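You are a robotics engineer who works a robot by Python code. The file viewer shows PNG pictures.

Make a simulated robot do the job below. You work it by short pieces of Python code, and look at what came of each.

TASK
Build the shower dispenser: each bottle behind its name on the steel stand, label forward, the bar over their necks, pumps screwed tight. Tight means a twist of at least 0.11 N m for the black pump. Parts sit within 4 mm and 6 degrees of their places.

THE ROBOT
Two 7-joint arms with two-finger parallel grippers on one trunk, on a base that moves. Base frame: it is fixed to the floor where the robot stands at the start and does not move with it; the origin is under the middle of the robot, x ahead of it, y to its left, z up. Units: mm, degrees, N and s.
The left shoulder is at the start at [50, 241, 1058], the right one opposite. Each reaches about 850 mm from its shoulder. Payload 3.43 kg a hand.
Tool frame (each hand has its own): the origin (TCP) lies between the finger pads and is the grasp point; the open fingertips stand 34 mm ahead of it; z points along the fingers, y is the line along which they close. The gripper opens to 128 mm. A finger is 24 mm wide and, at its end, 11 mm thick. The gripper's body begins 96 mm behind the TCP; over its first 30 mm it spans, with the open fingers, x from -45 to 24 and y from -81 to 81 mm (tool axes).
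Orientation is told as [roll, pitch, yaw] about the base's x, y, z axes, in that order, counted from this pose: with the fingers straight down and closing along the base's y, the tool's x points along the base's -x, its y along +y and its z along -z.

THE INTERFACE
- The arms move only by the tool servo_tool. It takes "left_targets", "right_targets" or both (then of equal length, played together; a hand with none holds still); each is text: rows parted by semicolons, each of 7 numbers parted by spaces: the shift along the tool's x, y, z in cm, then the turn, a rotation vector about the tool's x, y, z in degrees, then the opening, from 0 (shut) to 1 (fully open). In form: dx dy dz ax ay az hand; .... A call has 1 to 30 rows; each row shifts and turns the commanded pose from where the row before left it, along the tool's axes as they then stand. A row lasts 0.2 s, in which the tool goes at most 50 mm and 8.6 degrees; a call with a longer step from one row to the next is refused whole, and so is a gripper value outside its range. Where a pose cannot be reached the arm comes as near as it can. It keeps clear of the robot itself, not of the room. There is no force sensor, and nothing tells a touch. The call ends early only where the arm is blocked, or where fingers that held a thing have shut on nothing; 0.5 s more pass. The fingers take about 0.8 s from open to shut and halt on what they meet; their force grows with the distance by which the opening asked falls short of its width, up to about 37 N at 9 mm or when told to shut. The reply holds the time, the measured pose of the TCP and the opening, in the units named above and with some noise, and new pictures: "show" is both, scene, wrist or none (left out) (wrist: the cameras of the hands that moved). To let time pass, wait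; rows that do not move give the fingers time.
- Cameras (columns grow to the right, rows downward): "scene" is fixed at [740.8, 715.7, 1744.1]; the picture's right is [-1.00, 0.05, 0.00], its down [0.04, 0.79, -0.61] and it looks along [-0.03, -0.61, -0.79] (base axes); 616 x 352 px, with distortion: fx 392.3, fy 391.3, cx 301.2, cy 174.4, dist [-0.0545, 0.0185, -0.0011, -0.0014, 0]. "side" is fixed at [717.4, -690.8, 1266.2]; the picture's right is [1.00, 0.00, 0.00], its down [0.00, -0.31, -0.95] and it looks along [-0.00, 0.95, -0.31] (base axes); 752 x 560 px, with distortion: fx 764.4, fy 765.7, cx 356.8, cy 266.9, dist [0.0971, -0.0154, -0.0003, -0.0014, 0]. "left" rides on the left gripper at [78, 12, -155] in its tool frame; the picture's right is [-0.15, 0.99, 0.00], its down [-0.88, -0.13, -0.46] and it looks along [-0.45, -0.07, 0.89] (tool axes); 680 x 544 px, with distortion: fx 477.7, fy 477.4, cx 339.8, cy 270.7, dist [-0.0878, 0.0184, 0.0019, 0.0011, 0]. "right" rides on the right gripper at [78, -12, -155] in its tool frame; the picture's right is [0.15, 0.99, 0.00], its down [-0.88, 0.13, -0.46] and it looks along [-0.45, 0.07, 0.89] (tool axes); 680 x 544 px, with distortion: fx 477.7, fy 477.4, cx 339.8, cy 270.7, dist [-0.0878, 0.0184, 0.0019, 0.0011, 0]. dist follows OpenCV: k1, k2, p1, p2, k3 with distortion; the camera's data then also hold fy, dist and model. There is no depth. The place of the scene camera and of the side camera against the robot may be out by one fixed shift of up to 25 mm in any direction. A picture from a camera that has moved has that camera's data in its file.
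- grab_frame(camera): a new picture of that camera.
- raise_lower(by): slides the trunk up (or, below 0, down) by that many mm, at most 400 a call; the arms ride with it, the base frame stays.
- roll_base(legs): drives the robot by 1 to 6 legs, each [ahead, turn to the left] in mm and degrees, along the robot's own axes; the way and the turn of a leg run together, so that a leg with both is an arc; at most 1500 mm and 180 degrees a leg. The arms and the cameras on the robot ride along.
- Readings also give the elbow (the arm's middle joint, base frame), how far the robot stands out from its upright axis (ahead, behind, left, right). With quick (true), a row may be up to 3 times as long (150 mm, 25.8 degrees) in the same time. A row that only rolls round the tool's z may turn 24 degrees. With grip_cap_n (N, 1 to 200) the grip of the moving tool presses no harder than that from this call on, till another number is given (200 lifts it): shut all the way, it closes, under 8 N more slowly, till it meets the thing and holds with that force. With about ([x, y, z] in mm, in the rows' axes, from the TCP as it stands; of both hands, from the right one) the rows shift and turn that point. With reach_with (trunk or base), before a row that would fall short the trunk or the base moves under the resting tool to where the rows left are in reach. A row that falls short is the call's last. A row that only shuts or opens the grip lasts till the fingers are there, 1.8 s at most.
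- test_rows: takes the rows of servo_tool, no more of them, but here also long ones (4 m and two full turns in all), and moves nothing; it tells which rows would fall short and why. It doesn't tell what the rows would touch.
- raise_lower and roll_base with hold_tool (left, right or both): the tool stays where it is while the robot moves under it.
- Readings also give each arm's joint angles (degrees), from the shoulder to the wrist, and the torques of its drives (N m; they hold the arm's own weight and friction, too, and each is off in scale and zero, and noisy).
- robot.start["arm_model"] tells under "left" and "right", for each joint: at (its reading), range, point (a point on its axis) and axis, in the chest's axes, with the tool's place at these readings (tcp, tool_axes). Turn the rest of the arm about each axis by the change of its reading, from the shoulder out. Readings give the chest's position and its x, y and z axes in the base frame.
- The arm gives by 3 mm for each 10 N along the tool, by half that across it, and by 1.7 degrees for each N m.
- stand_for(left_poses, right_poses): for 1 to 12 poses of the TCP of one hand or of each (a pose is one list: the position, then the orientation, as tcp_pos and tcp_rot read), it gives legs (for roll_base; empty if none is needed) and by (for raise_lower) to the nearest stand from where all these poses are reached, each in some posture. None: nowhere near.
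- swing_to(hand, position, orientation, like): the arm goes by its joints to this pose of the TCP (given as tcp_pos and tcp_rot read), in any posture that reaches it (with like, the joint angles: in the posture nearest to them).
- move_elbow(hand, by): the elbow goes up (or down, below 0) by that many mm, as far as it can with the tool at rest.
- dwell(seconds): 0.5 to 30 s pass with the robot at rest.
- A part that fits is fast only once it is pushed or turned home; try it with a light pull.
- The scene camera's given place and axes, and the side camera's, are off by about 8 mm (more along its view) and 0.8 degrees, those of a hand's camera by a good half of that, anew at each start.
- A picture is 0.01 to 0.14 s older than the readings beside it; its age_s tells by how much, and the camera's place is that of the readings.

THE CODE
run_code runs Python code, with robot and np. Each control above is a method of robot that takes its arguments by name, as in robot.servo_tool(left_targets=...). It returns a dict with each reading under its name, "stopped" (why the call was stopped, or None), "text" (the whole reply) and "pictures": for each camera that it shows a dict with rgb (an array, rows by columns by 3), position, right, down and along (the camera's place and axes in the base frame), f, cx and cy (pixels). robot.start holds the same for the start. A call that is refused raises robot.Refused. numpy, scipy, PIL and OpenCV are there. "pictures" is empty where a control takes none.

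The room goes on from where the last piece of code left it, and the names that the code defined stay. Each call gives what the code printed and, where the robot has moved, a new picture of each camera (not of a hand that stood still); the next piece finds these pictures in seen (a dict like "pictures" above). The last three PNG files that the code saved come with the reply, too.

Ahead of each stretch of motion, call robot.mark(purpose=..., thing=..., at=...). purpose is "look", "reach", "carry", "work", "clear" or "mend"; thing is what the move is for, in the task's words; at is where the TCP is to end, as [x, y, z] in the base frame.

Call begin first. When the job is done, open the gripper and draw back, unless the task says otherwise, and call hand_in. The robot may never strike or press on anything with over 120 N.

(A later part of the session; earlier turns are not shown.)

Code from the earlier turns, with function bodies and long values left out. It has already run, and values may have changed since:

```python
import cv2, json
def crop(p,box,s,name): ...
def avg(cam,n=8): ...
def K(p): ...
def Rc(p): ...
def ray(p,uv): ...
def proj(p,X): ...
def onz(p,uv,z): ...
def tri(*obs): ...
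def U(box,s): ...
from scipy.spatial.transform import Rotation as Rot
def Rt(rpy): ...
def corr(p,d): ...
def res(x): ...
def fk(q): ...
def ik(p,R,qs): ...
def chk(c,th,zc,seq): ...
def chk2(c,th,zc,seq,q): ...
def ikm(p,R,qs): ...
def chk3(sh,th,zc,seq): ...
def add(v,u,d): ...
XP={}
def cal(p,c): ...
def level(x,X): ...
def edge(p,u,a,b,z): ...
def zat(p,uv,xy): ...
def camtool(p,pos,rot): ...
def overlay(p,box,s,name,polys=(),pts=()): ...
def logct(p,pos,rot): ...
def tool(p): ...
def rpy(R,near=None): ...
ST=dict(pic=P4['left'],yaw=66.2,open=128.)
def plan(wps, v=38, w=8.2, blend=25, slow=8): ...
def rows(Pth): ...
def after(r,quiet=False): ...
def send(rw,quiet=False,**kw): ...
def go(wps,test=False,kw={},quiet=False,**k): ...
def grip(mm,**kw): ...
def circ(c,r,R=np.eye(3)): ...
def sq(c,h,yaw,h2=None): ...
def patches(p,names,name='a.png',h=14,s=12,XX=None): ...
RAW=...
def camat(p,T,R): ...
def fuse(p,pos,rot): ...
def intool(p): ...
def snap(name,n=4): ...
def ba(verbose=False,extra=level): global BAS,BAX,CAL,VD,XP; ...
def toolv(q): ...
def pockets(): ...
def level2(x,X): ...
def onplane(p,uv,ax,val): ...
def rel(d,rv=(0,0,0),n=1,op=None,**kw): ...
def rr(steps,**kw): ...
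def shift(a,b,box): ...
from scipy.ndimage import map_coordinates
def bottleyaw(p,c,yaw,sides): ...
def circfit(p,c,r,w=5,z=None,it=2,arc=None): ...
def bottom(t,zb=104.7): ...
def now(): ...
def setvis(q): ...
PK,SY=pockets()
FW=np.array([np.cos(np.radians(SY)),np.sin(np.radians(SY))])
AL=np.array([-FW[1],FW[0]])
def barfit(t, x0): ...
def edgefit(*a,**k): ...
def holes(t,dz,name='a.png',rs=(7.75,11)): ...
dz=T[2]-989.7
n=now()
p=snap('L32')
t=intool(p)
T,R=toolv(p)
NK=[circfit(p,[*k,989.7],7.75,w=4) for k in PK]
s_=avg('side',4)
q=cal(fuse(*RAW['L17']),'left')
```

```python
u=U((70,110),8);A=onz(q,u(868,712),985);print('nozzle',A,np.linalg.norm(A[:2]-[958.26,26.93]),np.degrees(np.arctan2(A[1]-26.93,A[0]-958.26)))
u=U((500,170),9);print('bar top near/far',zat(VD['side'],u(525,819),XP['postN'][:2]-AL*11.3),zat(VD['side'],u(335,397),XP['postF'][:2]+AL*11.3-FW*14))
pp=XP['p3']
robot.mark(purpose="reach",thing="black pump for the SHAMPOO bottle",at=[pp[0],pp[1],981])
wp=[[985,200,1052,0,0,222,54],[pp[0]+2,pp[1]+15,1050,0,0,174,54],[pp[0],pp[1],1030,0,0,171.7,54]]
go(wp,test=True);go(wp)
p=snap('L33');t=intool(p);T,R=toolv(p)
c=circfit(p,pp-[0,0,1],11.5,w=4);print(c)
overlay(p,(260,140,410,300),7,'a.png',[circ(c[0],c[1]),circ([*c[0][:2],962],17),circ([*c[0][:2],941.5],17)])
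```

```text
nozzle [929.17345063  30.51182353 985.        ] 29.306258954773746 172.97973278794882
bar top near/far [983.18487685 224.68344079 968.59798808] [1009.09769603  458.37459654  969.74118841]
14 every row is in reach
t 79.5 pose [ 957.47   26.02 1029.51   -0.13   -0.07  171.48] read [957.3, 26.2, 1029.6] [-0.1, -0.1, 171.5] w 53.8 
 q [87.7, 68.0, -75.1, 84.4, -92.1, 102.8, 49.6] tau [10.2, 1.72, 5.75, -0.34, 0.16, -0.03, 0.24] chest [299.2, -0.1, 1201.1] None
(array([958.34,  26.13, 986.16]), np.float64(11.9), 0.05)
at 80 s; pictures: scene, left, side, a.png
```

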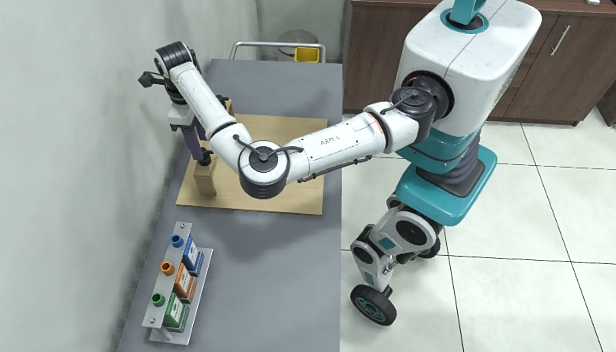

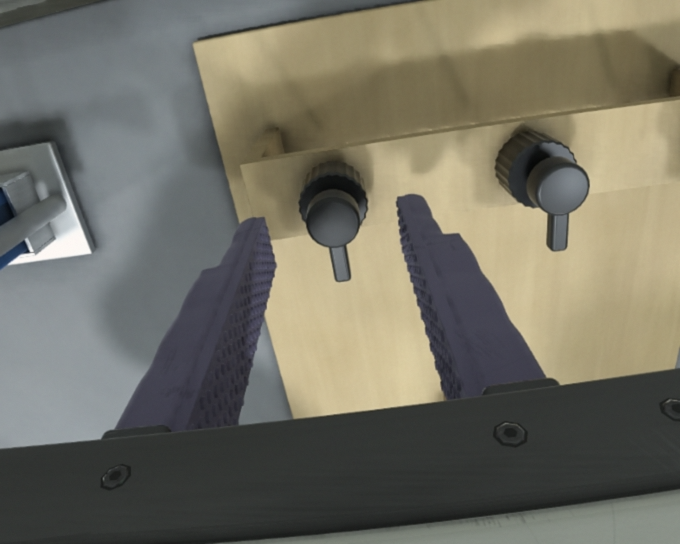

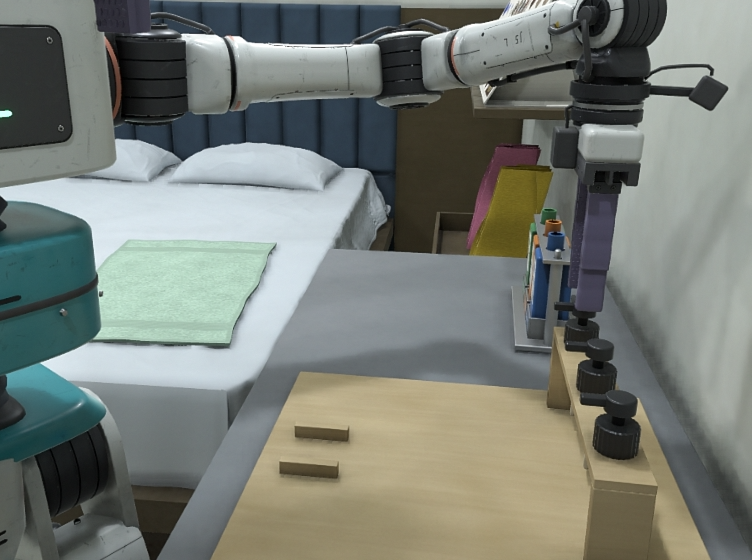

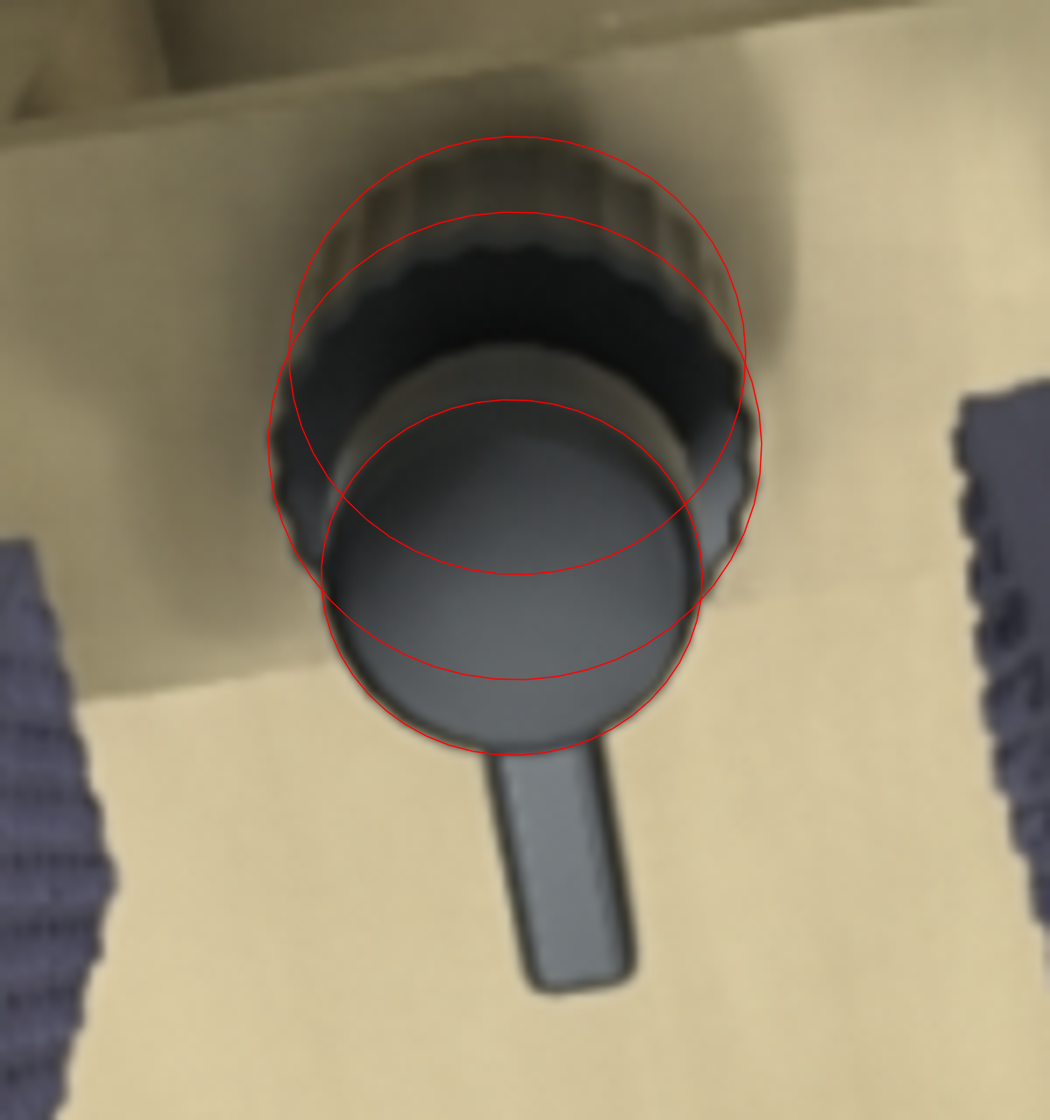

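```python
g=c[0]
go([[g[0],g[1],1005,0,0,171.7,50],[g[0],g[1],981,0,0,171.7,46]],v=25,slow=6)
p=snap('L34');t=intool(p);zh=now()[2]-986.2;ch=circfit(t,[0,0,zh],11.9,w=5);print('head in tool',ch)
overlay(t,(260,160,410,350),6,'a.png',[circ(ch[0],ch[1]),circ([*ch[0][:2],zh+22],16.5),circ([*ch[0][:2],zh+44.7],16.5)])
```

```text
t 80.7 pose [955.85  25.16 980.17  -0.01  -0.   171.99] read [954.9, 26.1, 979.9] [0.0, 0.0, 172.0] w 47.0 
 q [85.2, 69.0, -80.5, 85.6, -92.1, 94.9, 50.4] tau [9.51, 2.49, 5.71, -0.73, 0.06, -0.04, 0.23] chest [298.8, 0.7, 1198.8] None
head in tool (array([ 0.96, -0.97, -6.03]), np.float64(11.89), 0.09)
at 81 s; pictures: scene, left, side, a.png
```

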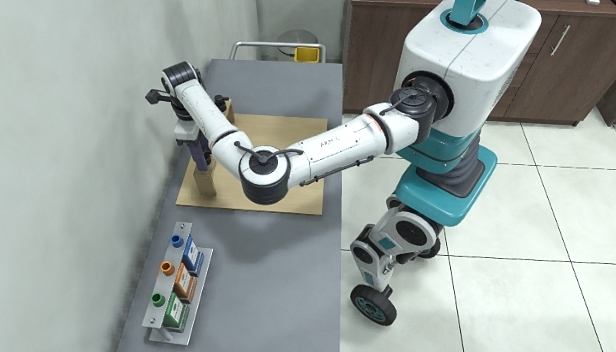

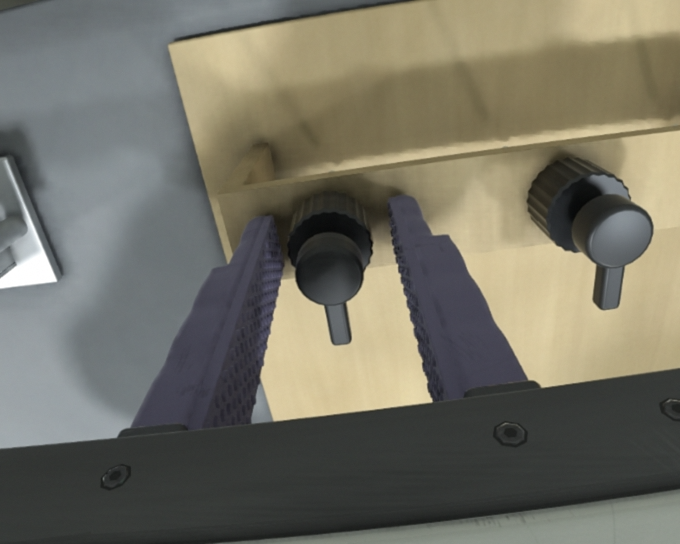

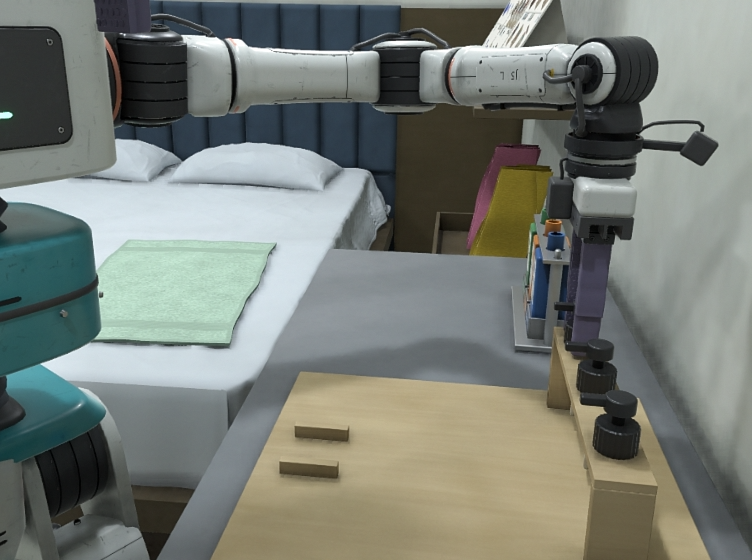

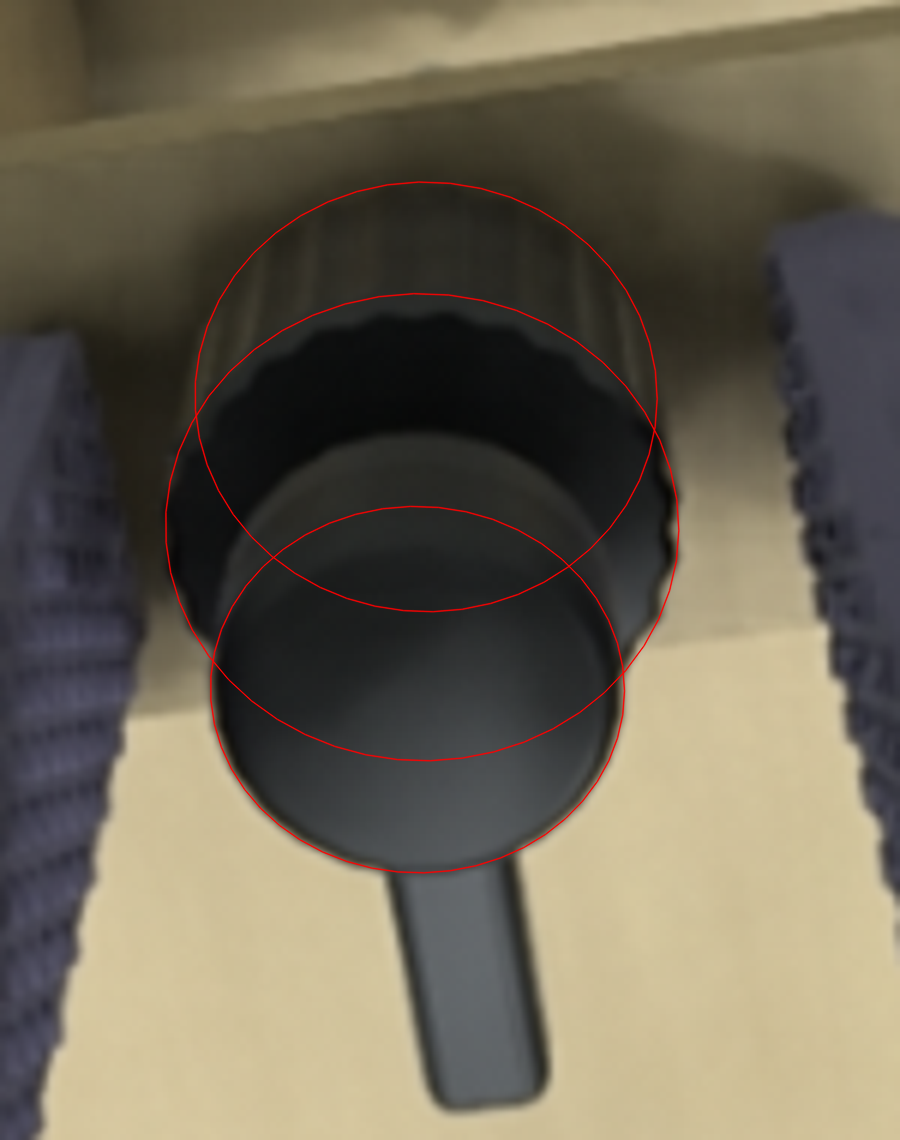

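```python
rr([[.9,-.9,0,0,0,0,40],[0,0,0,0,0,0,0]],grip_cap_n=12)
p=snap('L35');t=intool(p);zh=now()[2]-986.2;ch=circfit(t,[0,0,zh],11.9,w=5);print('head in tool',ch)
n=now();k=NK[2][0]
wp=[[n[0],n[1],1095,0,0,n[5],0],[965,200,1122,0,0,260,0],[k[0]-12,k[1]-20,1124,0,0,340,0],[k[0],k[1],1119,0,0,348,0]]
Pth=go(wp,test=True,blend=20)
print(robot.test_rows(left_targets='; '.join(rows(np.r_[Pth[::3],Pth[-1:],[[k[0],k[1],1020,0,0,y,0] for y in (348,260,170,80,14)]])))['text'])
```

```text
t 82.4 pose [958.61  25.77 981.47   0.01  -0.09 172.1 ] read [957.9, 26.8, 981.8] [0.0, -0.1, 172.1] w 32.4 
 q [85.2, 69.0, -80.4, 85.1, -92.1, 95.0, 50.0] tau [10.11, 1.86, 5.87, -0.75, 0.16, 0.08, 0.21] chest [298.8, 0.7, 1198.8] None
head in tool (array([-1.31,  0.38, -4.73]), np.float64(11.98), 0.08)
27 every row is in reach
every row is in reach
at 82 s; pictures: scene, left, side
```

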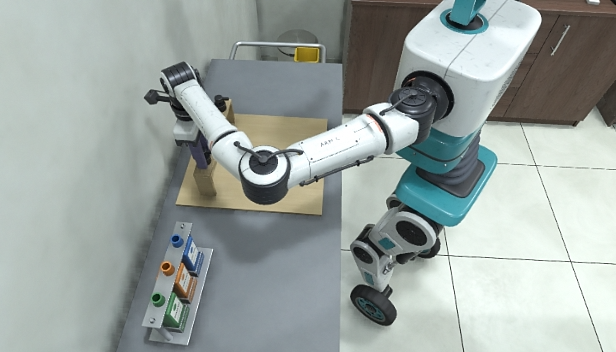

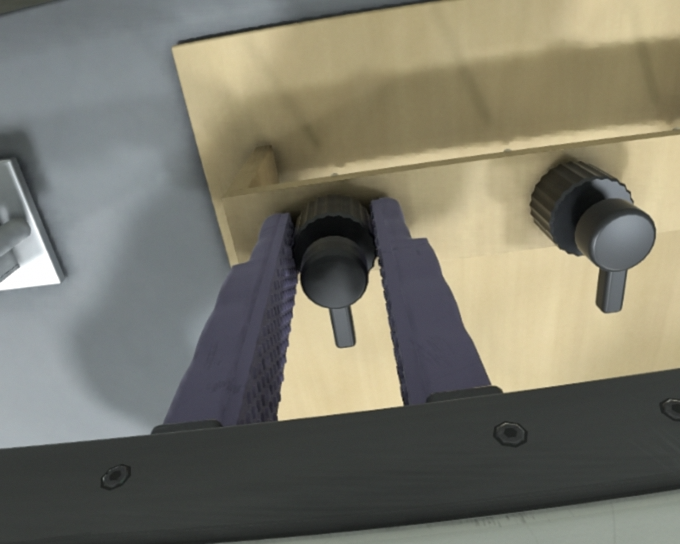

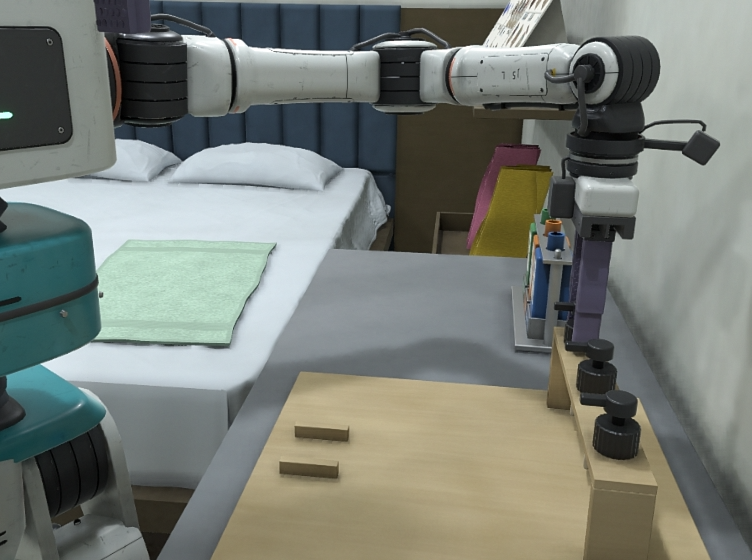

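```python
robot.mark(purpose="carry",thing="black pump for the SHAMPOO bottle",at=[k[0],k[1],1015])
go(wp,blend=20)
p=snap('L36');t=intool(p);T,R=toolv(p);print('head in tool',circfit(t,[-1,0,zh],11.9,w=4))
X=R.T@(k-T);print('neck in tool',X)
overlay(t,(270,130,400,270),8,'a.png',[circ(X,7.75),circ([-1.2,.2,120],2.5)])
s_=avg('side',4);crop(s_,(490,100,610,260),7,'b.png')
```

```text
t 88.3 pose [1013.85  404.54 1118.54    0.21   -0.2   347.95] read [1013.7, 405.1, 1118.7] [0.2, -0.2, -12.0] w 32.4 
 q [149.4, 78.2, -128.9, 32.0, -101.9, 108.8, 157.8] tau [4.37, -15.37, 2.35, 0.1, 0.12, 0.1, 0.26] chest [298.9, 0.6, 1198.4] None
head in tool (array([-1.91,  0.2 , -4.73]), np.float64(11.47), 0.16)
neck in tool [  0.29826585   1.3108394  128.84432929]
at 88 s; pictures: scene, left, side, a.png, b.png
```

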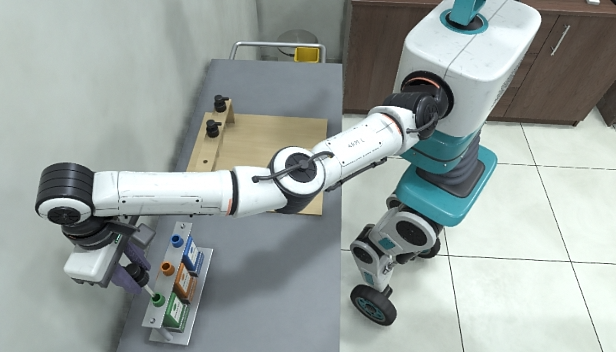

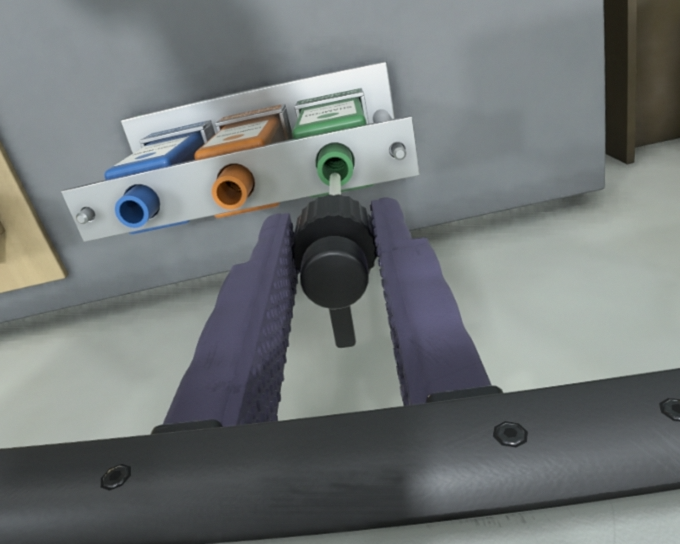

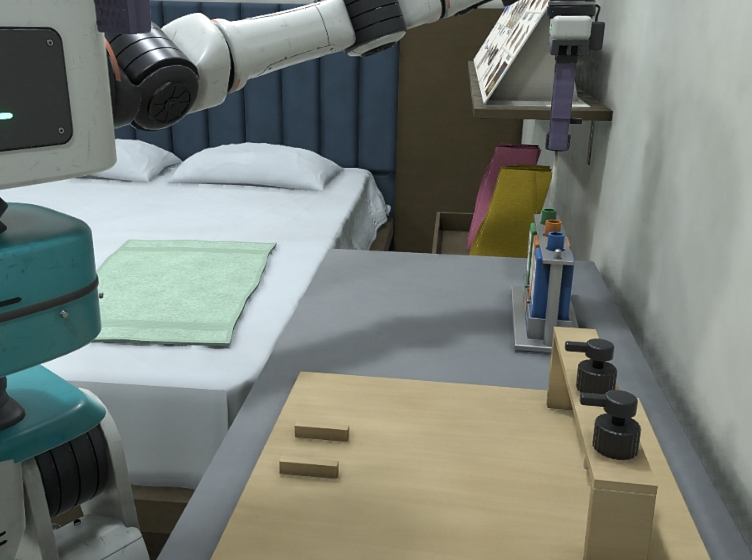

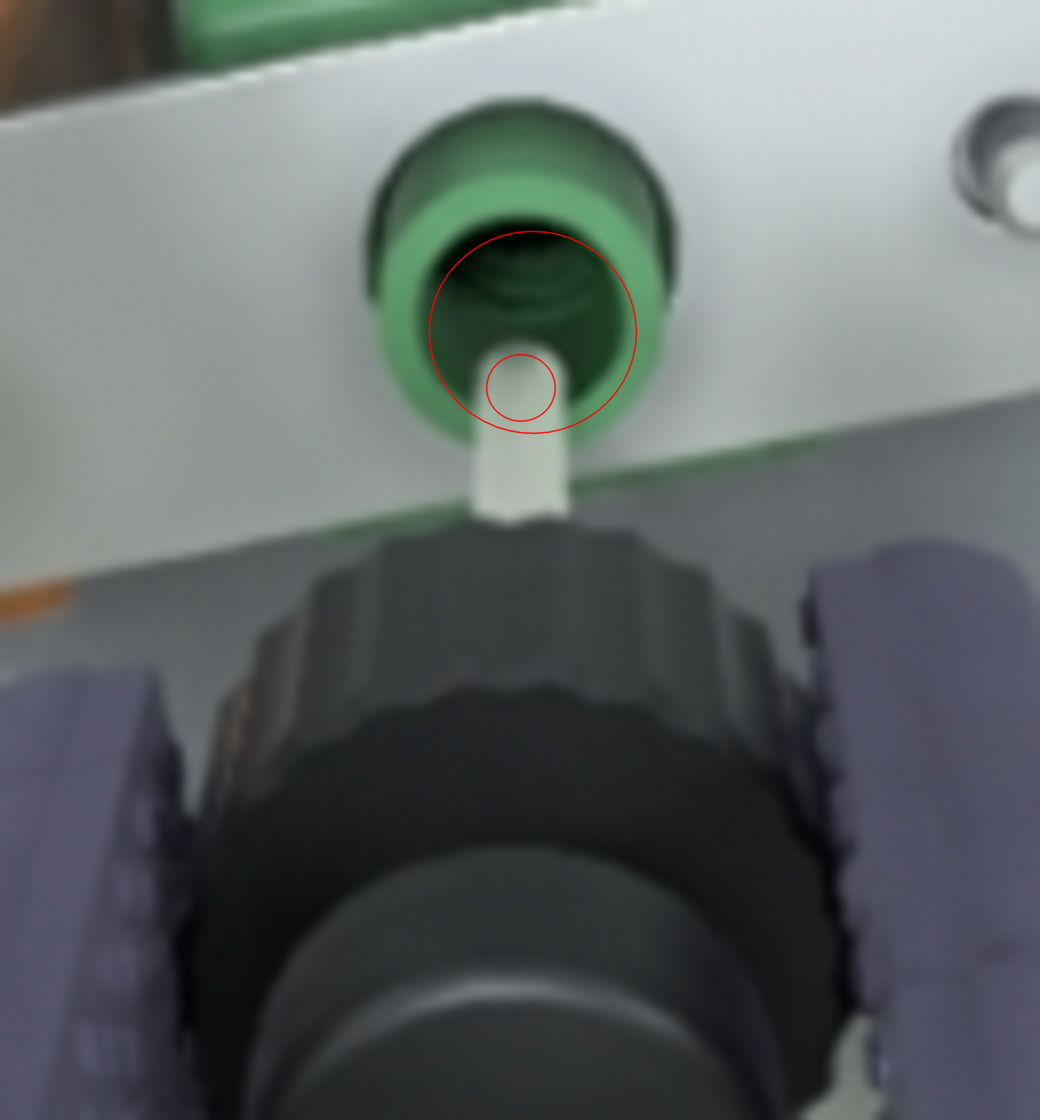

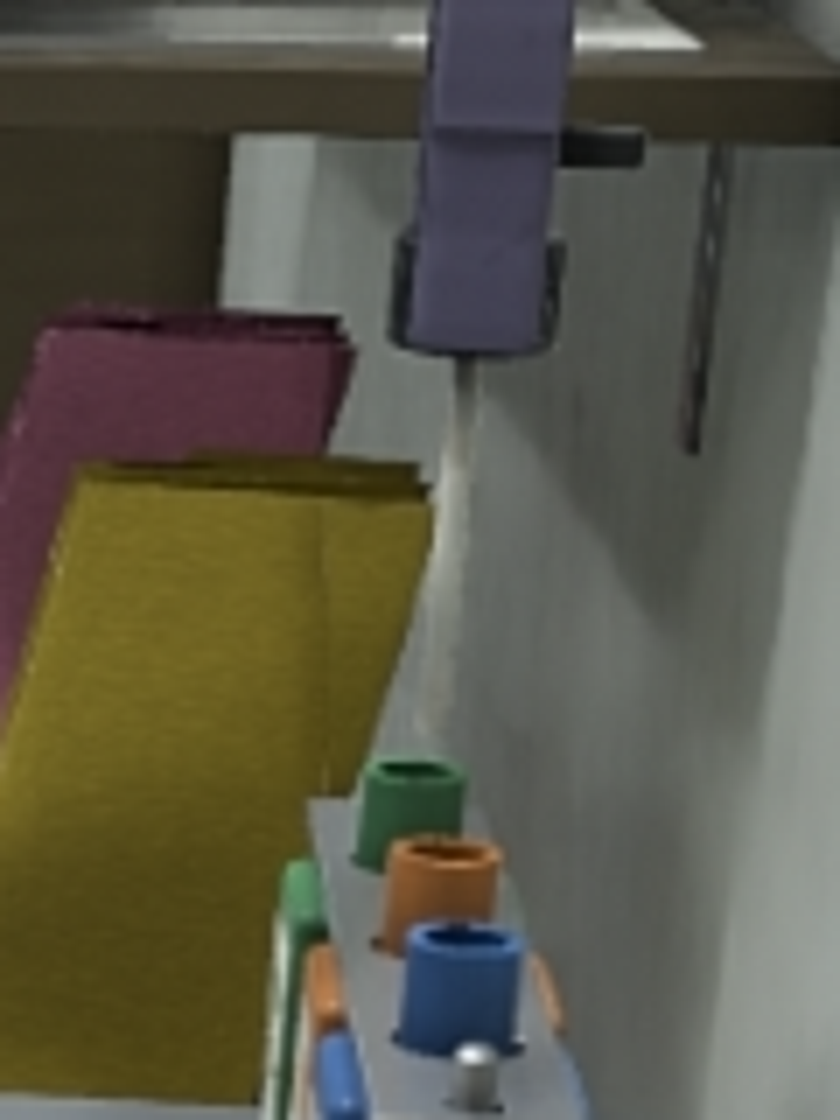

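```python
NK=[circfit(p,c[0],7.75,w=4,arc=(lambda a:not(a<25 or a>310)) if i==2 else None) for i,c in enumerate(NK)];PF=circfit(p,XP['postF'],2.6,w=3);PN=circfit(p,XP['postN'],2.6,w=3);print(NK,PF,PN)
crop(p,(110,80,400,190),5,'b.png')
k=NK[2][0];ecc=np.array([-1.25,.25,0]);e=k-Rt([0,0,348])@ecc
go([[e[0],e[1],1108,0,0,348,0],[e[0],e[1],989.7+40.3+5,0,0,348,0]],v=22,slow=5,blend=4)
def locate(p,refs):
    ds=[]
    for c,r in refs:
        uv=proj(p,c)[0]
        if 30<uv[0]<650 and 30<uv[1]<380:
            f=circfit(p,c,r,w=5);print('  ref',(f[0]-c).round(2),f[1:])
            if f[2]<.09 and abs(f[1]-r)<.3: ds.append(f[0]-c)
    return np.mean(ds,0) if ds else np.zeros(3)
p=snap('L37');t=intool(p);T,R=toolv(p)
d=locate(p,[(NK[0][0],7.75),(NK[1][0],7.75),(PF[0],2.6)]);X=R.T@(k+d-T);print('neck in tool',X)
overlay(t,(270,130,400,270),8,'a.png',[circ(X,11),circ([-1.25,.25,40.3],16.5)])
```

```text
[(array([991.24, 276.84, 989.7 ]), np.float64(7.71), 0.04), (array([1002.99,  340.15,  989.7 ]), np.float64(7.72), 0.03), (array([1013.02,  405.87,  989.7 ]), np.float64(7.76), 0.03)] (array([1020.75,  445.57,  978.77]), np.float64(2.58), 0.05) (array([984.53, 235.98, 978.89]), np.float64(2.46), 0.07)
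t 89.9 pose [1013.29  405.66 1033.46   -0.26    0.29  348.04] read [1012.9, 405.4, 1033.1] [-0.2, 0.3, -12.0] w 32.4 
 q [144.6, 88.2, -128.6, 42.3, -100.9, 102.1, 162.5] tau [4.23, -14.21, 3.77, 0.5, 0.01, 0.05, 0.19] chest [298.8, 0.8, 1198.4] None
  ref [ 0.65 -0.04  0.  ] (np.float64(7.73), 0.03)
  ref [ 0.58 -0.16  0.  ] (np.float64(7.75), 0.02)
  ref [ 0.85 -0.46  0.  ] (np.float64(2.53), 0.04)
neck in tool [-0.6399696   0.27551594 43.759414  ]
at 90 s; pictures: scene, left, side, b.png, a.png
```

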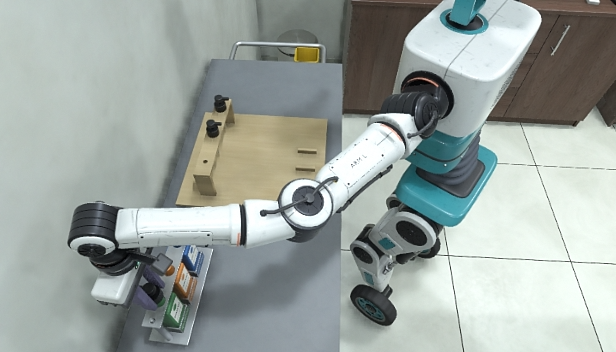

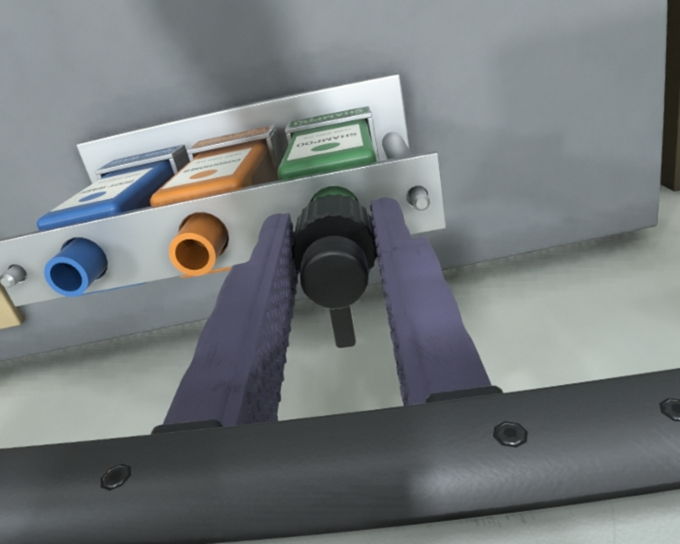

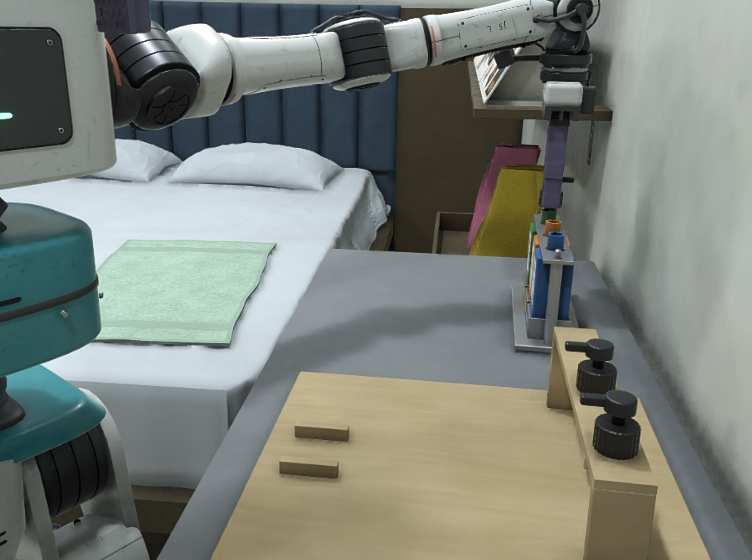

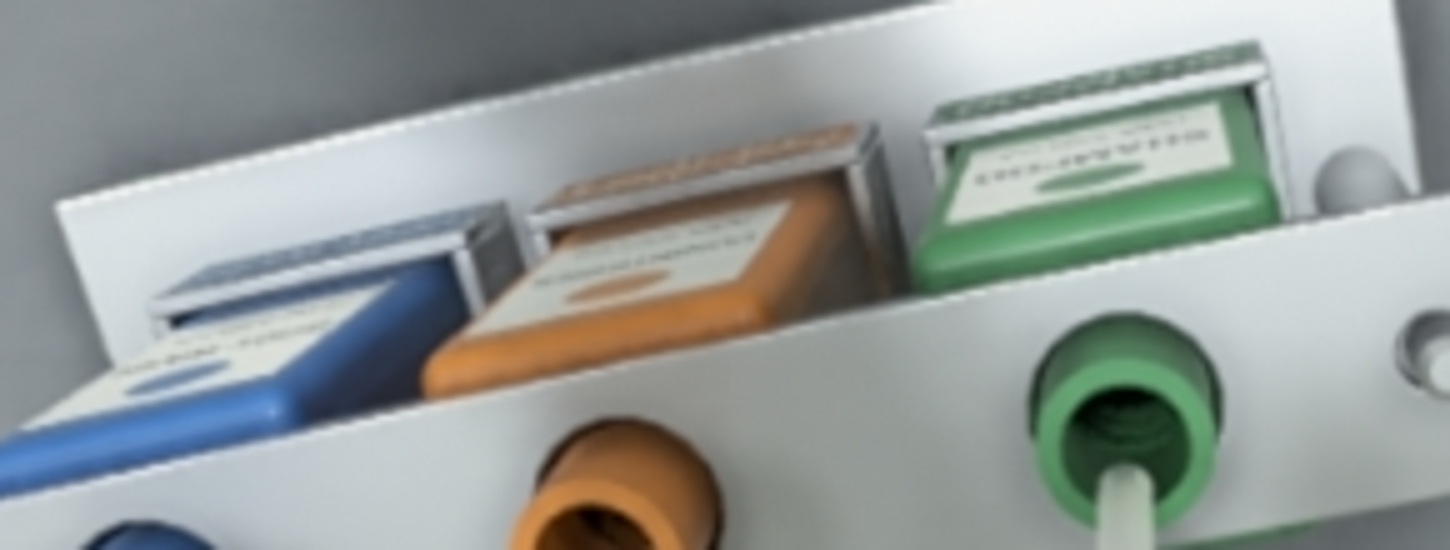

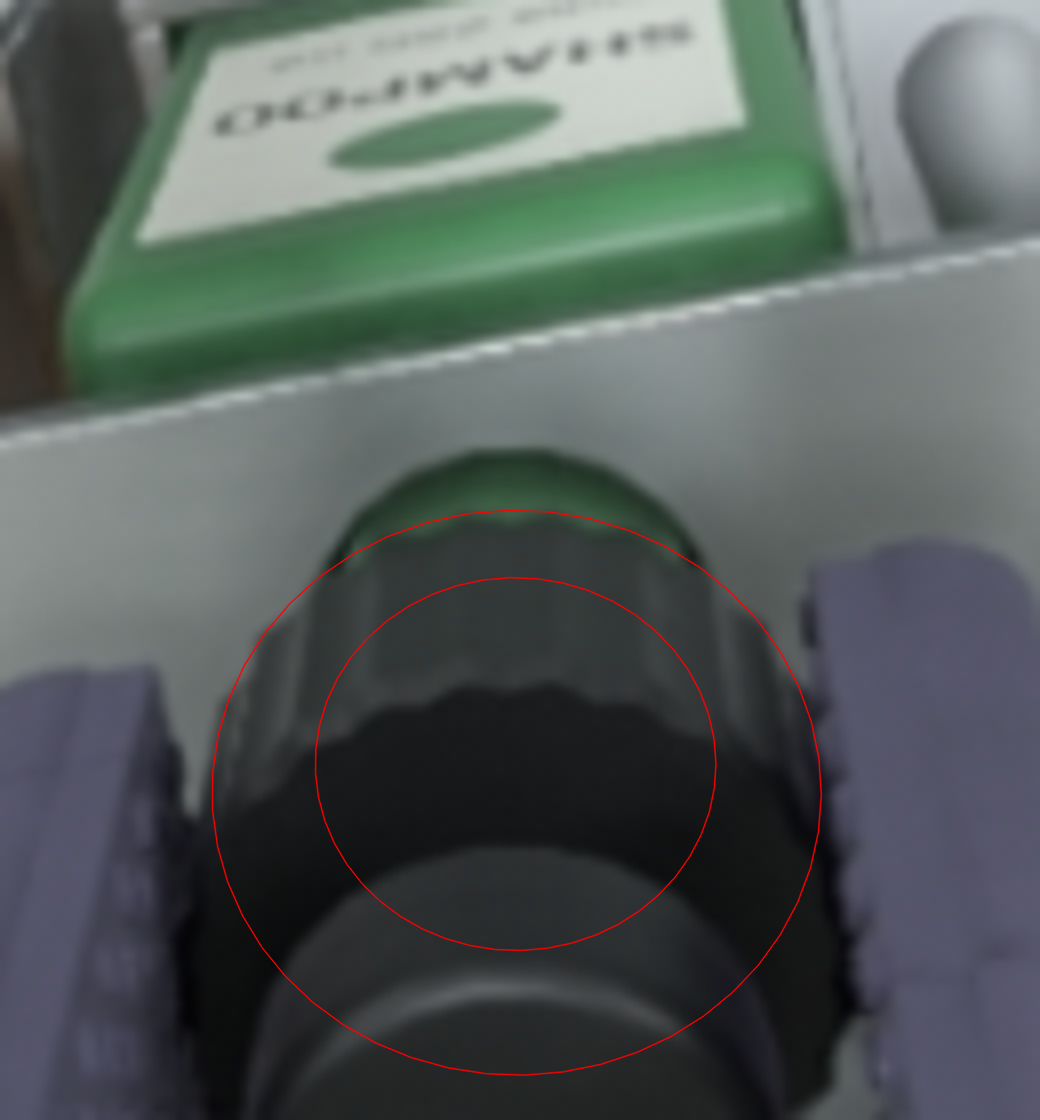

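```python
pref={'rgb':p['rgb']}
def status(tag=''):
    r=ST['r'];n=now();im={'rgb':ST['pic']['rgb']}
    try: s=shift(pref,im,(308,212,362,300))[0]
    except Exception: s=np.array([np.nan]*2)
    print(tag,'t',r['time'],n.round(2),'w',r['left_gripper_width'],'tau',r['left_joint torques'],'q7',r['left_joint angles'][6],'chest',r['chest position'],'slip',s)
    return n,s
z0=now()[2];cmd=0
rr([[.55,0,1.5],[0,0,3],[0,0,2.5]],quiet=True);cmd+=7;n,s=status(z0-cmd)
for i in range(6):
    if n[2]-(z0-cmd)>1.4 or abs(s).max()>.5: break
    rr([[0,0,2.5]],quiet=True);cmd+=2.5;n,s=status(z0-cmd)
s_=avg('side',4);crop(s_,(505,160,595,275),9,'b.png')
```

```text
1026.462879048486 t 90.8 [1012.62  405.16 1026.85   -0.24    0.26  347.98] w 32.4 tau [3.42, -13.88, 3.54, 0.42, 0.18, 0.03, 0.25] q7 163.0 chest [298.8, 0.8, 1198.4] slip [-0.02 -0.  ]
1023.962879048486 t 91.3 [1010.9   405.69 1024.14   -0.3     0.24  347.97] w 32.4 tau [3.96, -14.15, 3.95, 0.86, 0.06, 0.15, 0.25] q7 163.2 chest [298.9, 0.8, 1198.4] slip [-0.06 -0.02]
1021.462879048486 t 91.9 [1012.41  406.73 1021.75   -0.25    0.27  348.03] w 32.4 tau [3.64, -14.45, 3.53, 0.33, 0.15, 0.09, 0.19] q7 162.9 chest [298.9, 0.7, 1198.4] slip [-0.05 -0.01]
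1018.962879048486 t 92.5 [1011.68  406.14 1019.23   -0.29    0.22  348.  ] w 32.4 tau [4.09, -14.06, 3.97, 0.37, 0.05, 0.17, 0.28] q7 163.1 chest [298.9, 0.8, 1198.4] slip [-0.04 -0.03]
1016.462879048486 t 93.0 [1012.33  407.   1017.99   -0.19    0.23  347.98] w 32.6 tau [3.81, -13.39, 3.7, 0.42, -0.01, 0.3, 0.28] q7 163.2 chest [298.9, 0.7, 1198.4] slip [-0.08 -0.72]
at 93 s; pictures: scene, left, side, b.png
```

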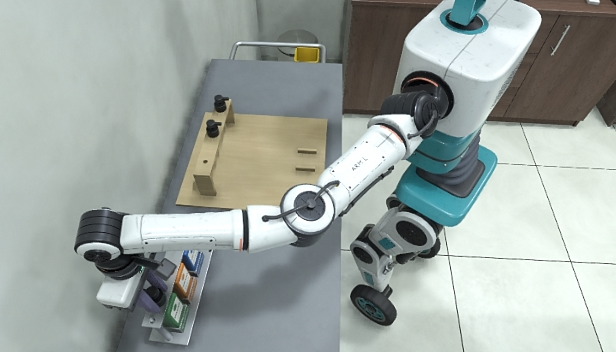

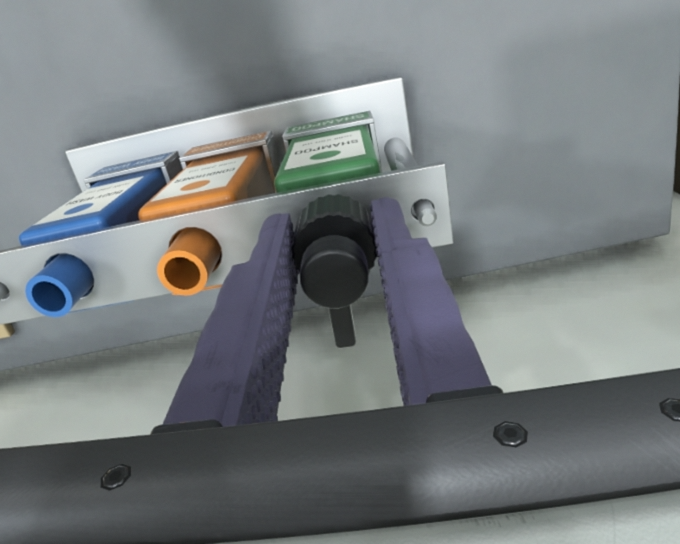

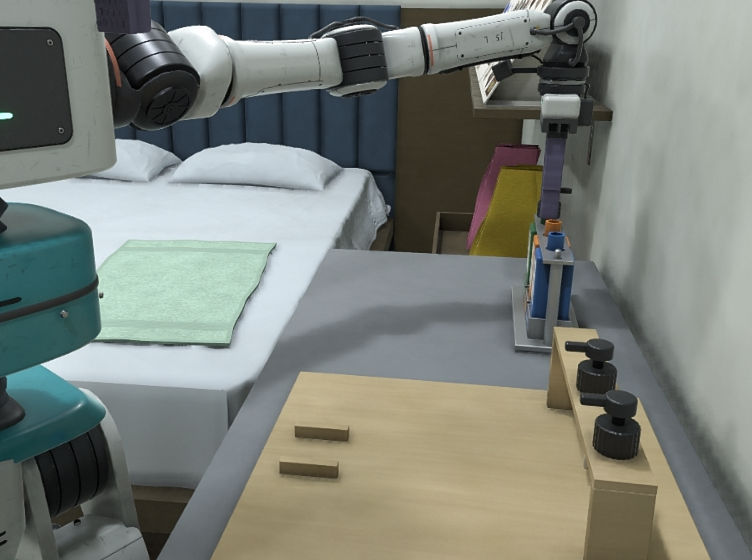

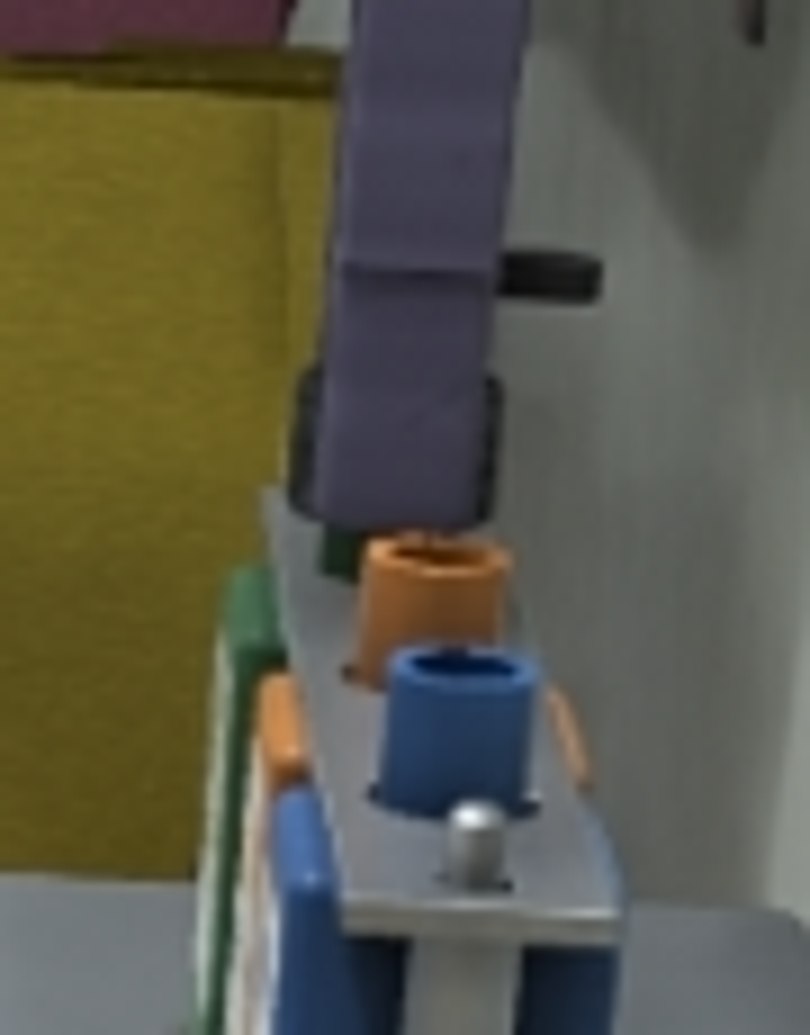

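```python
ZC=z0-cmd
def noz(im,zt=-4.0,c=(-1.1,.2)):
    # heading of the spout in the tool frame (0 = straight away from the camera), by matching with its first look
    t=intool(ST['pic']);g=cv2.cvtColor(im,cv2.COLOR_RGB2GRAY).astype(float);best=[]
    for a in np.arange(-32,32.1,.25):
        Rm=Rot.from_euler('z',a,degrees=True).as_matrix();v=[]
        for off in(-5,-3,3,5):
            uv=proj(t,np.array([[-s,off,0] for s in np.linspace(19,28,8)])@Rm.T+[c[0],c[1],zt]);v.append(map_coordinates(g,[uv[:,1],uv[:,0]],order=1))
        best.append((np.minimum(v[0]-v[1],25).mean()+np.minimum(v[3]-v[2],25).mean(),a))
    return max(best)[::-1]
def screw(deg,dz,step=8,ecc=(-1.1,.2)):
    global ZC
    m=int(np.ceil(abs(deg)/step));ZC-=dz
    rr([[0,0,dz/m,0,0,deg/m]]*m,quiet=True,about=[ecc[0],ecc[1],0]);n,s=status(round(ZC,1));a=noz(ST['pic']['rgb'],c=ecc);print('    spout',a);return n,s,a[0],ST['r']['left_joint torques'][6]
robot.mark(purpose="work",thing="black pump on the SHAMPOO bottle",at=[1012.3,406.5,1012])
a0=noz(ST['pic']['rgb'])[0];print(a0)
for i in range(3):
    n,s,a,tq=screw(40,.35)
    if abs(tq-.23)>.14 or abs(a-a0)>4: break
s_=avg('side',4);crop(s_,(505,160,595,275),9,'b.png')
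```

```text
1.75
1016.1 t 94.4 [1012.24  408.31 1016.46   -0.24   -0.37  307.98] w 32.3 tau [2.96, -12.49, 2.98, 0.41, 0.22, 0.21, 0.22] q7 122.6 chest [298.6, 0.6, 1198.4] slip [-0.27 -0.71]
    spout (np.float64(2.25), np.float64(50.0))
1015.8 t 95.8 [1013.08  408.25 1016.34    0.1    -0.1   267.6 ] w 32.3 tau [2.51, -10.6, 3.21, 0.17, -0.02, 0.27, 0.16] q7 82.6 chest [298.6, 0.5, 1198.4] slip [-0.11  1.48]
    spout (np.float64(-13.0), np.float64(32.15499189574564))
at 96 s; pictures: scene, left, side, b.png
```

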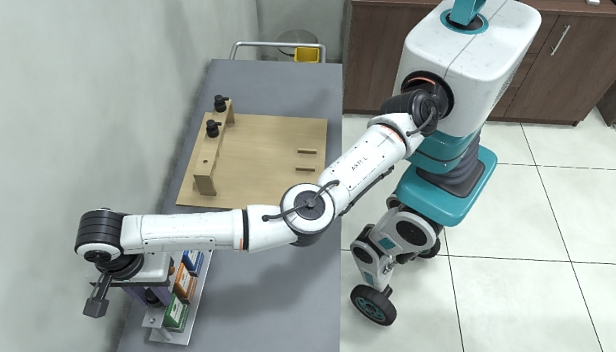

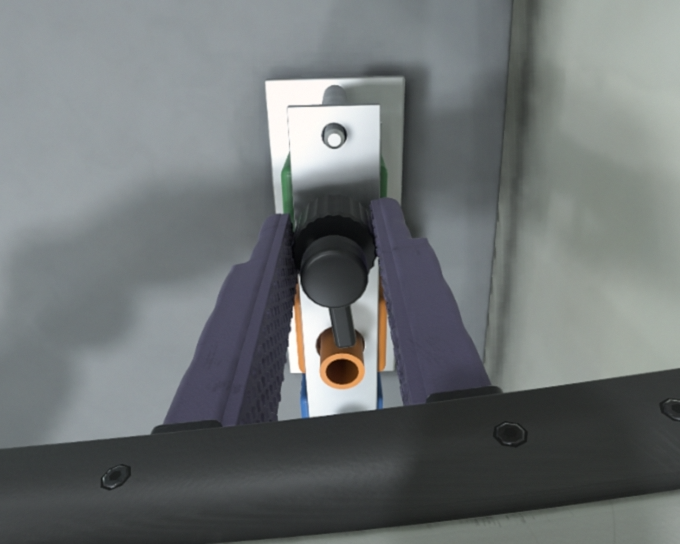

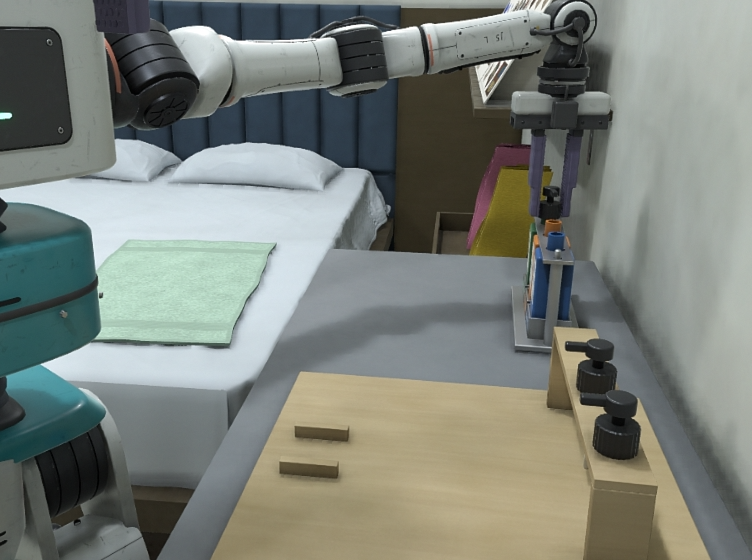

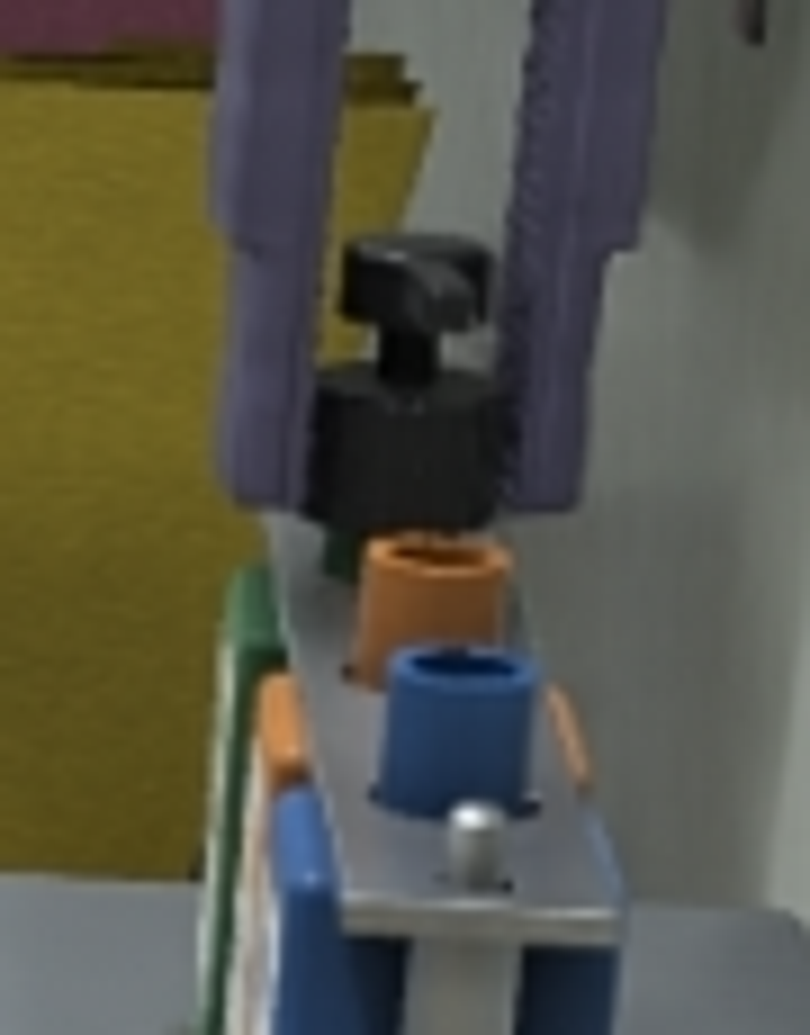

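```python
def noz(im,zt=-4.0,c=(-1.1,.2),span=32):
    t=intool(ST['pic']);G=im.astype(float);best=[]
    for a in np.arange(-span,span+.1,.25):
        Rm=Rot.from_euler('z',a,degrees=True).as_matrix()
        uv=proj(t,np.array([[-s,off,0] for off in(-4.8,-3.2,-2,0,2,3.2,4.8) for s in np.linspace(16,28,10)])@Rm.T+[c[0],c[1],zt])
        v=np.array([map_coordinates(G[...,k],[uv[:,1],uv[:,0]],order=1) for k in range(3)]).T.reshape(7,10,3)
        e=lambda x,y:np.sqrt(np.linalg.norm(x-y,axis=1))
        ins=v[1:6].reshape(-1,3);chroma=np.abs(ins[:,2]-ins[:,1]-1)+np.abs(ins[:,0]-ins[:,1]+2)
        best.append((round(float(np.minimum(e(v[0],v[1]),e(v[6],v[5])).mean()-.3*chroma.mean()-.1*ins.mean(1).std()),1),float(a)))
    return max(best)[::-1]
a0=noz(pref['rgb'])[0];print(a0,noz(ST['pic']['rgb']))
for i in range(4):
    n,s,a,tq=screw(40,.35)
    if abs(tq-.23)>.14 or abs(a-a0)>4: break
s_=avg('side',4);crop(s_,(505,160,595,275),9,'b.png')
```

```text
-0.25 (-0.25, 7.0)
1015.4 t 97.1 [1014.23  407.13 1016.13    0.16   -0.29  228.02] w 32.3 tau [3.24, -11.35, 3.11, -0.09, 0.11, -0.27, 0.21] q7 42.6 chest [298.5, 0.6, 1198.4] slip [-1.7  -0.09]
    spout (0.5, 10.8)
1015.1 t 98.4 [1014.49  406.43 1016.45    0.15   -0.06  187.75] w 32.3 tau [2.7, -9.43, 3.4, 0.29, 0.04, 0.12, 0.21] q7 2.6 chest [298.6, 0.5, 1198.4] slip [ 1.24 -1.82]
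    spout (-0.5, 10.4)
1014.7 t 99.7 [1014.25  406.72 1015.24    0.1    -0.02  147.9 ] w 32.3 tau [3.31, -9.09, 2.91, -0.06, 0.15, 0.04, 0.28] q7 -37.2 chest [298.5, 0.6, 1198.4] slip [-0.22 -1.34]
    spout (0.0, 11.7)
1014.4 t 101.2 [1013.98  405.31 1014.8    -0.12    0.25  107.52] w 32.3 tau [2.75, -9.02, 2.71, -0.2, 0.33, 0.23, 0.18] q7 -76.9 chest [298.7, 0.6, 1198.4] slip [0.73 1.1 ]
    spout (0.0, 9.8)
at 101 s; pictures: scene, left, side, b.png
```

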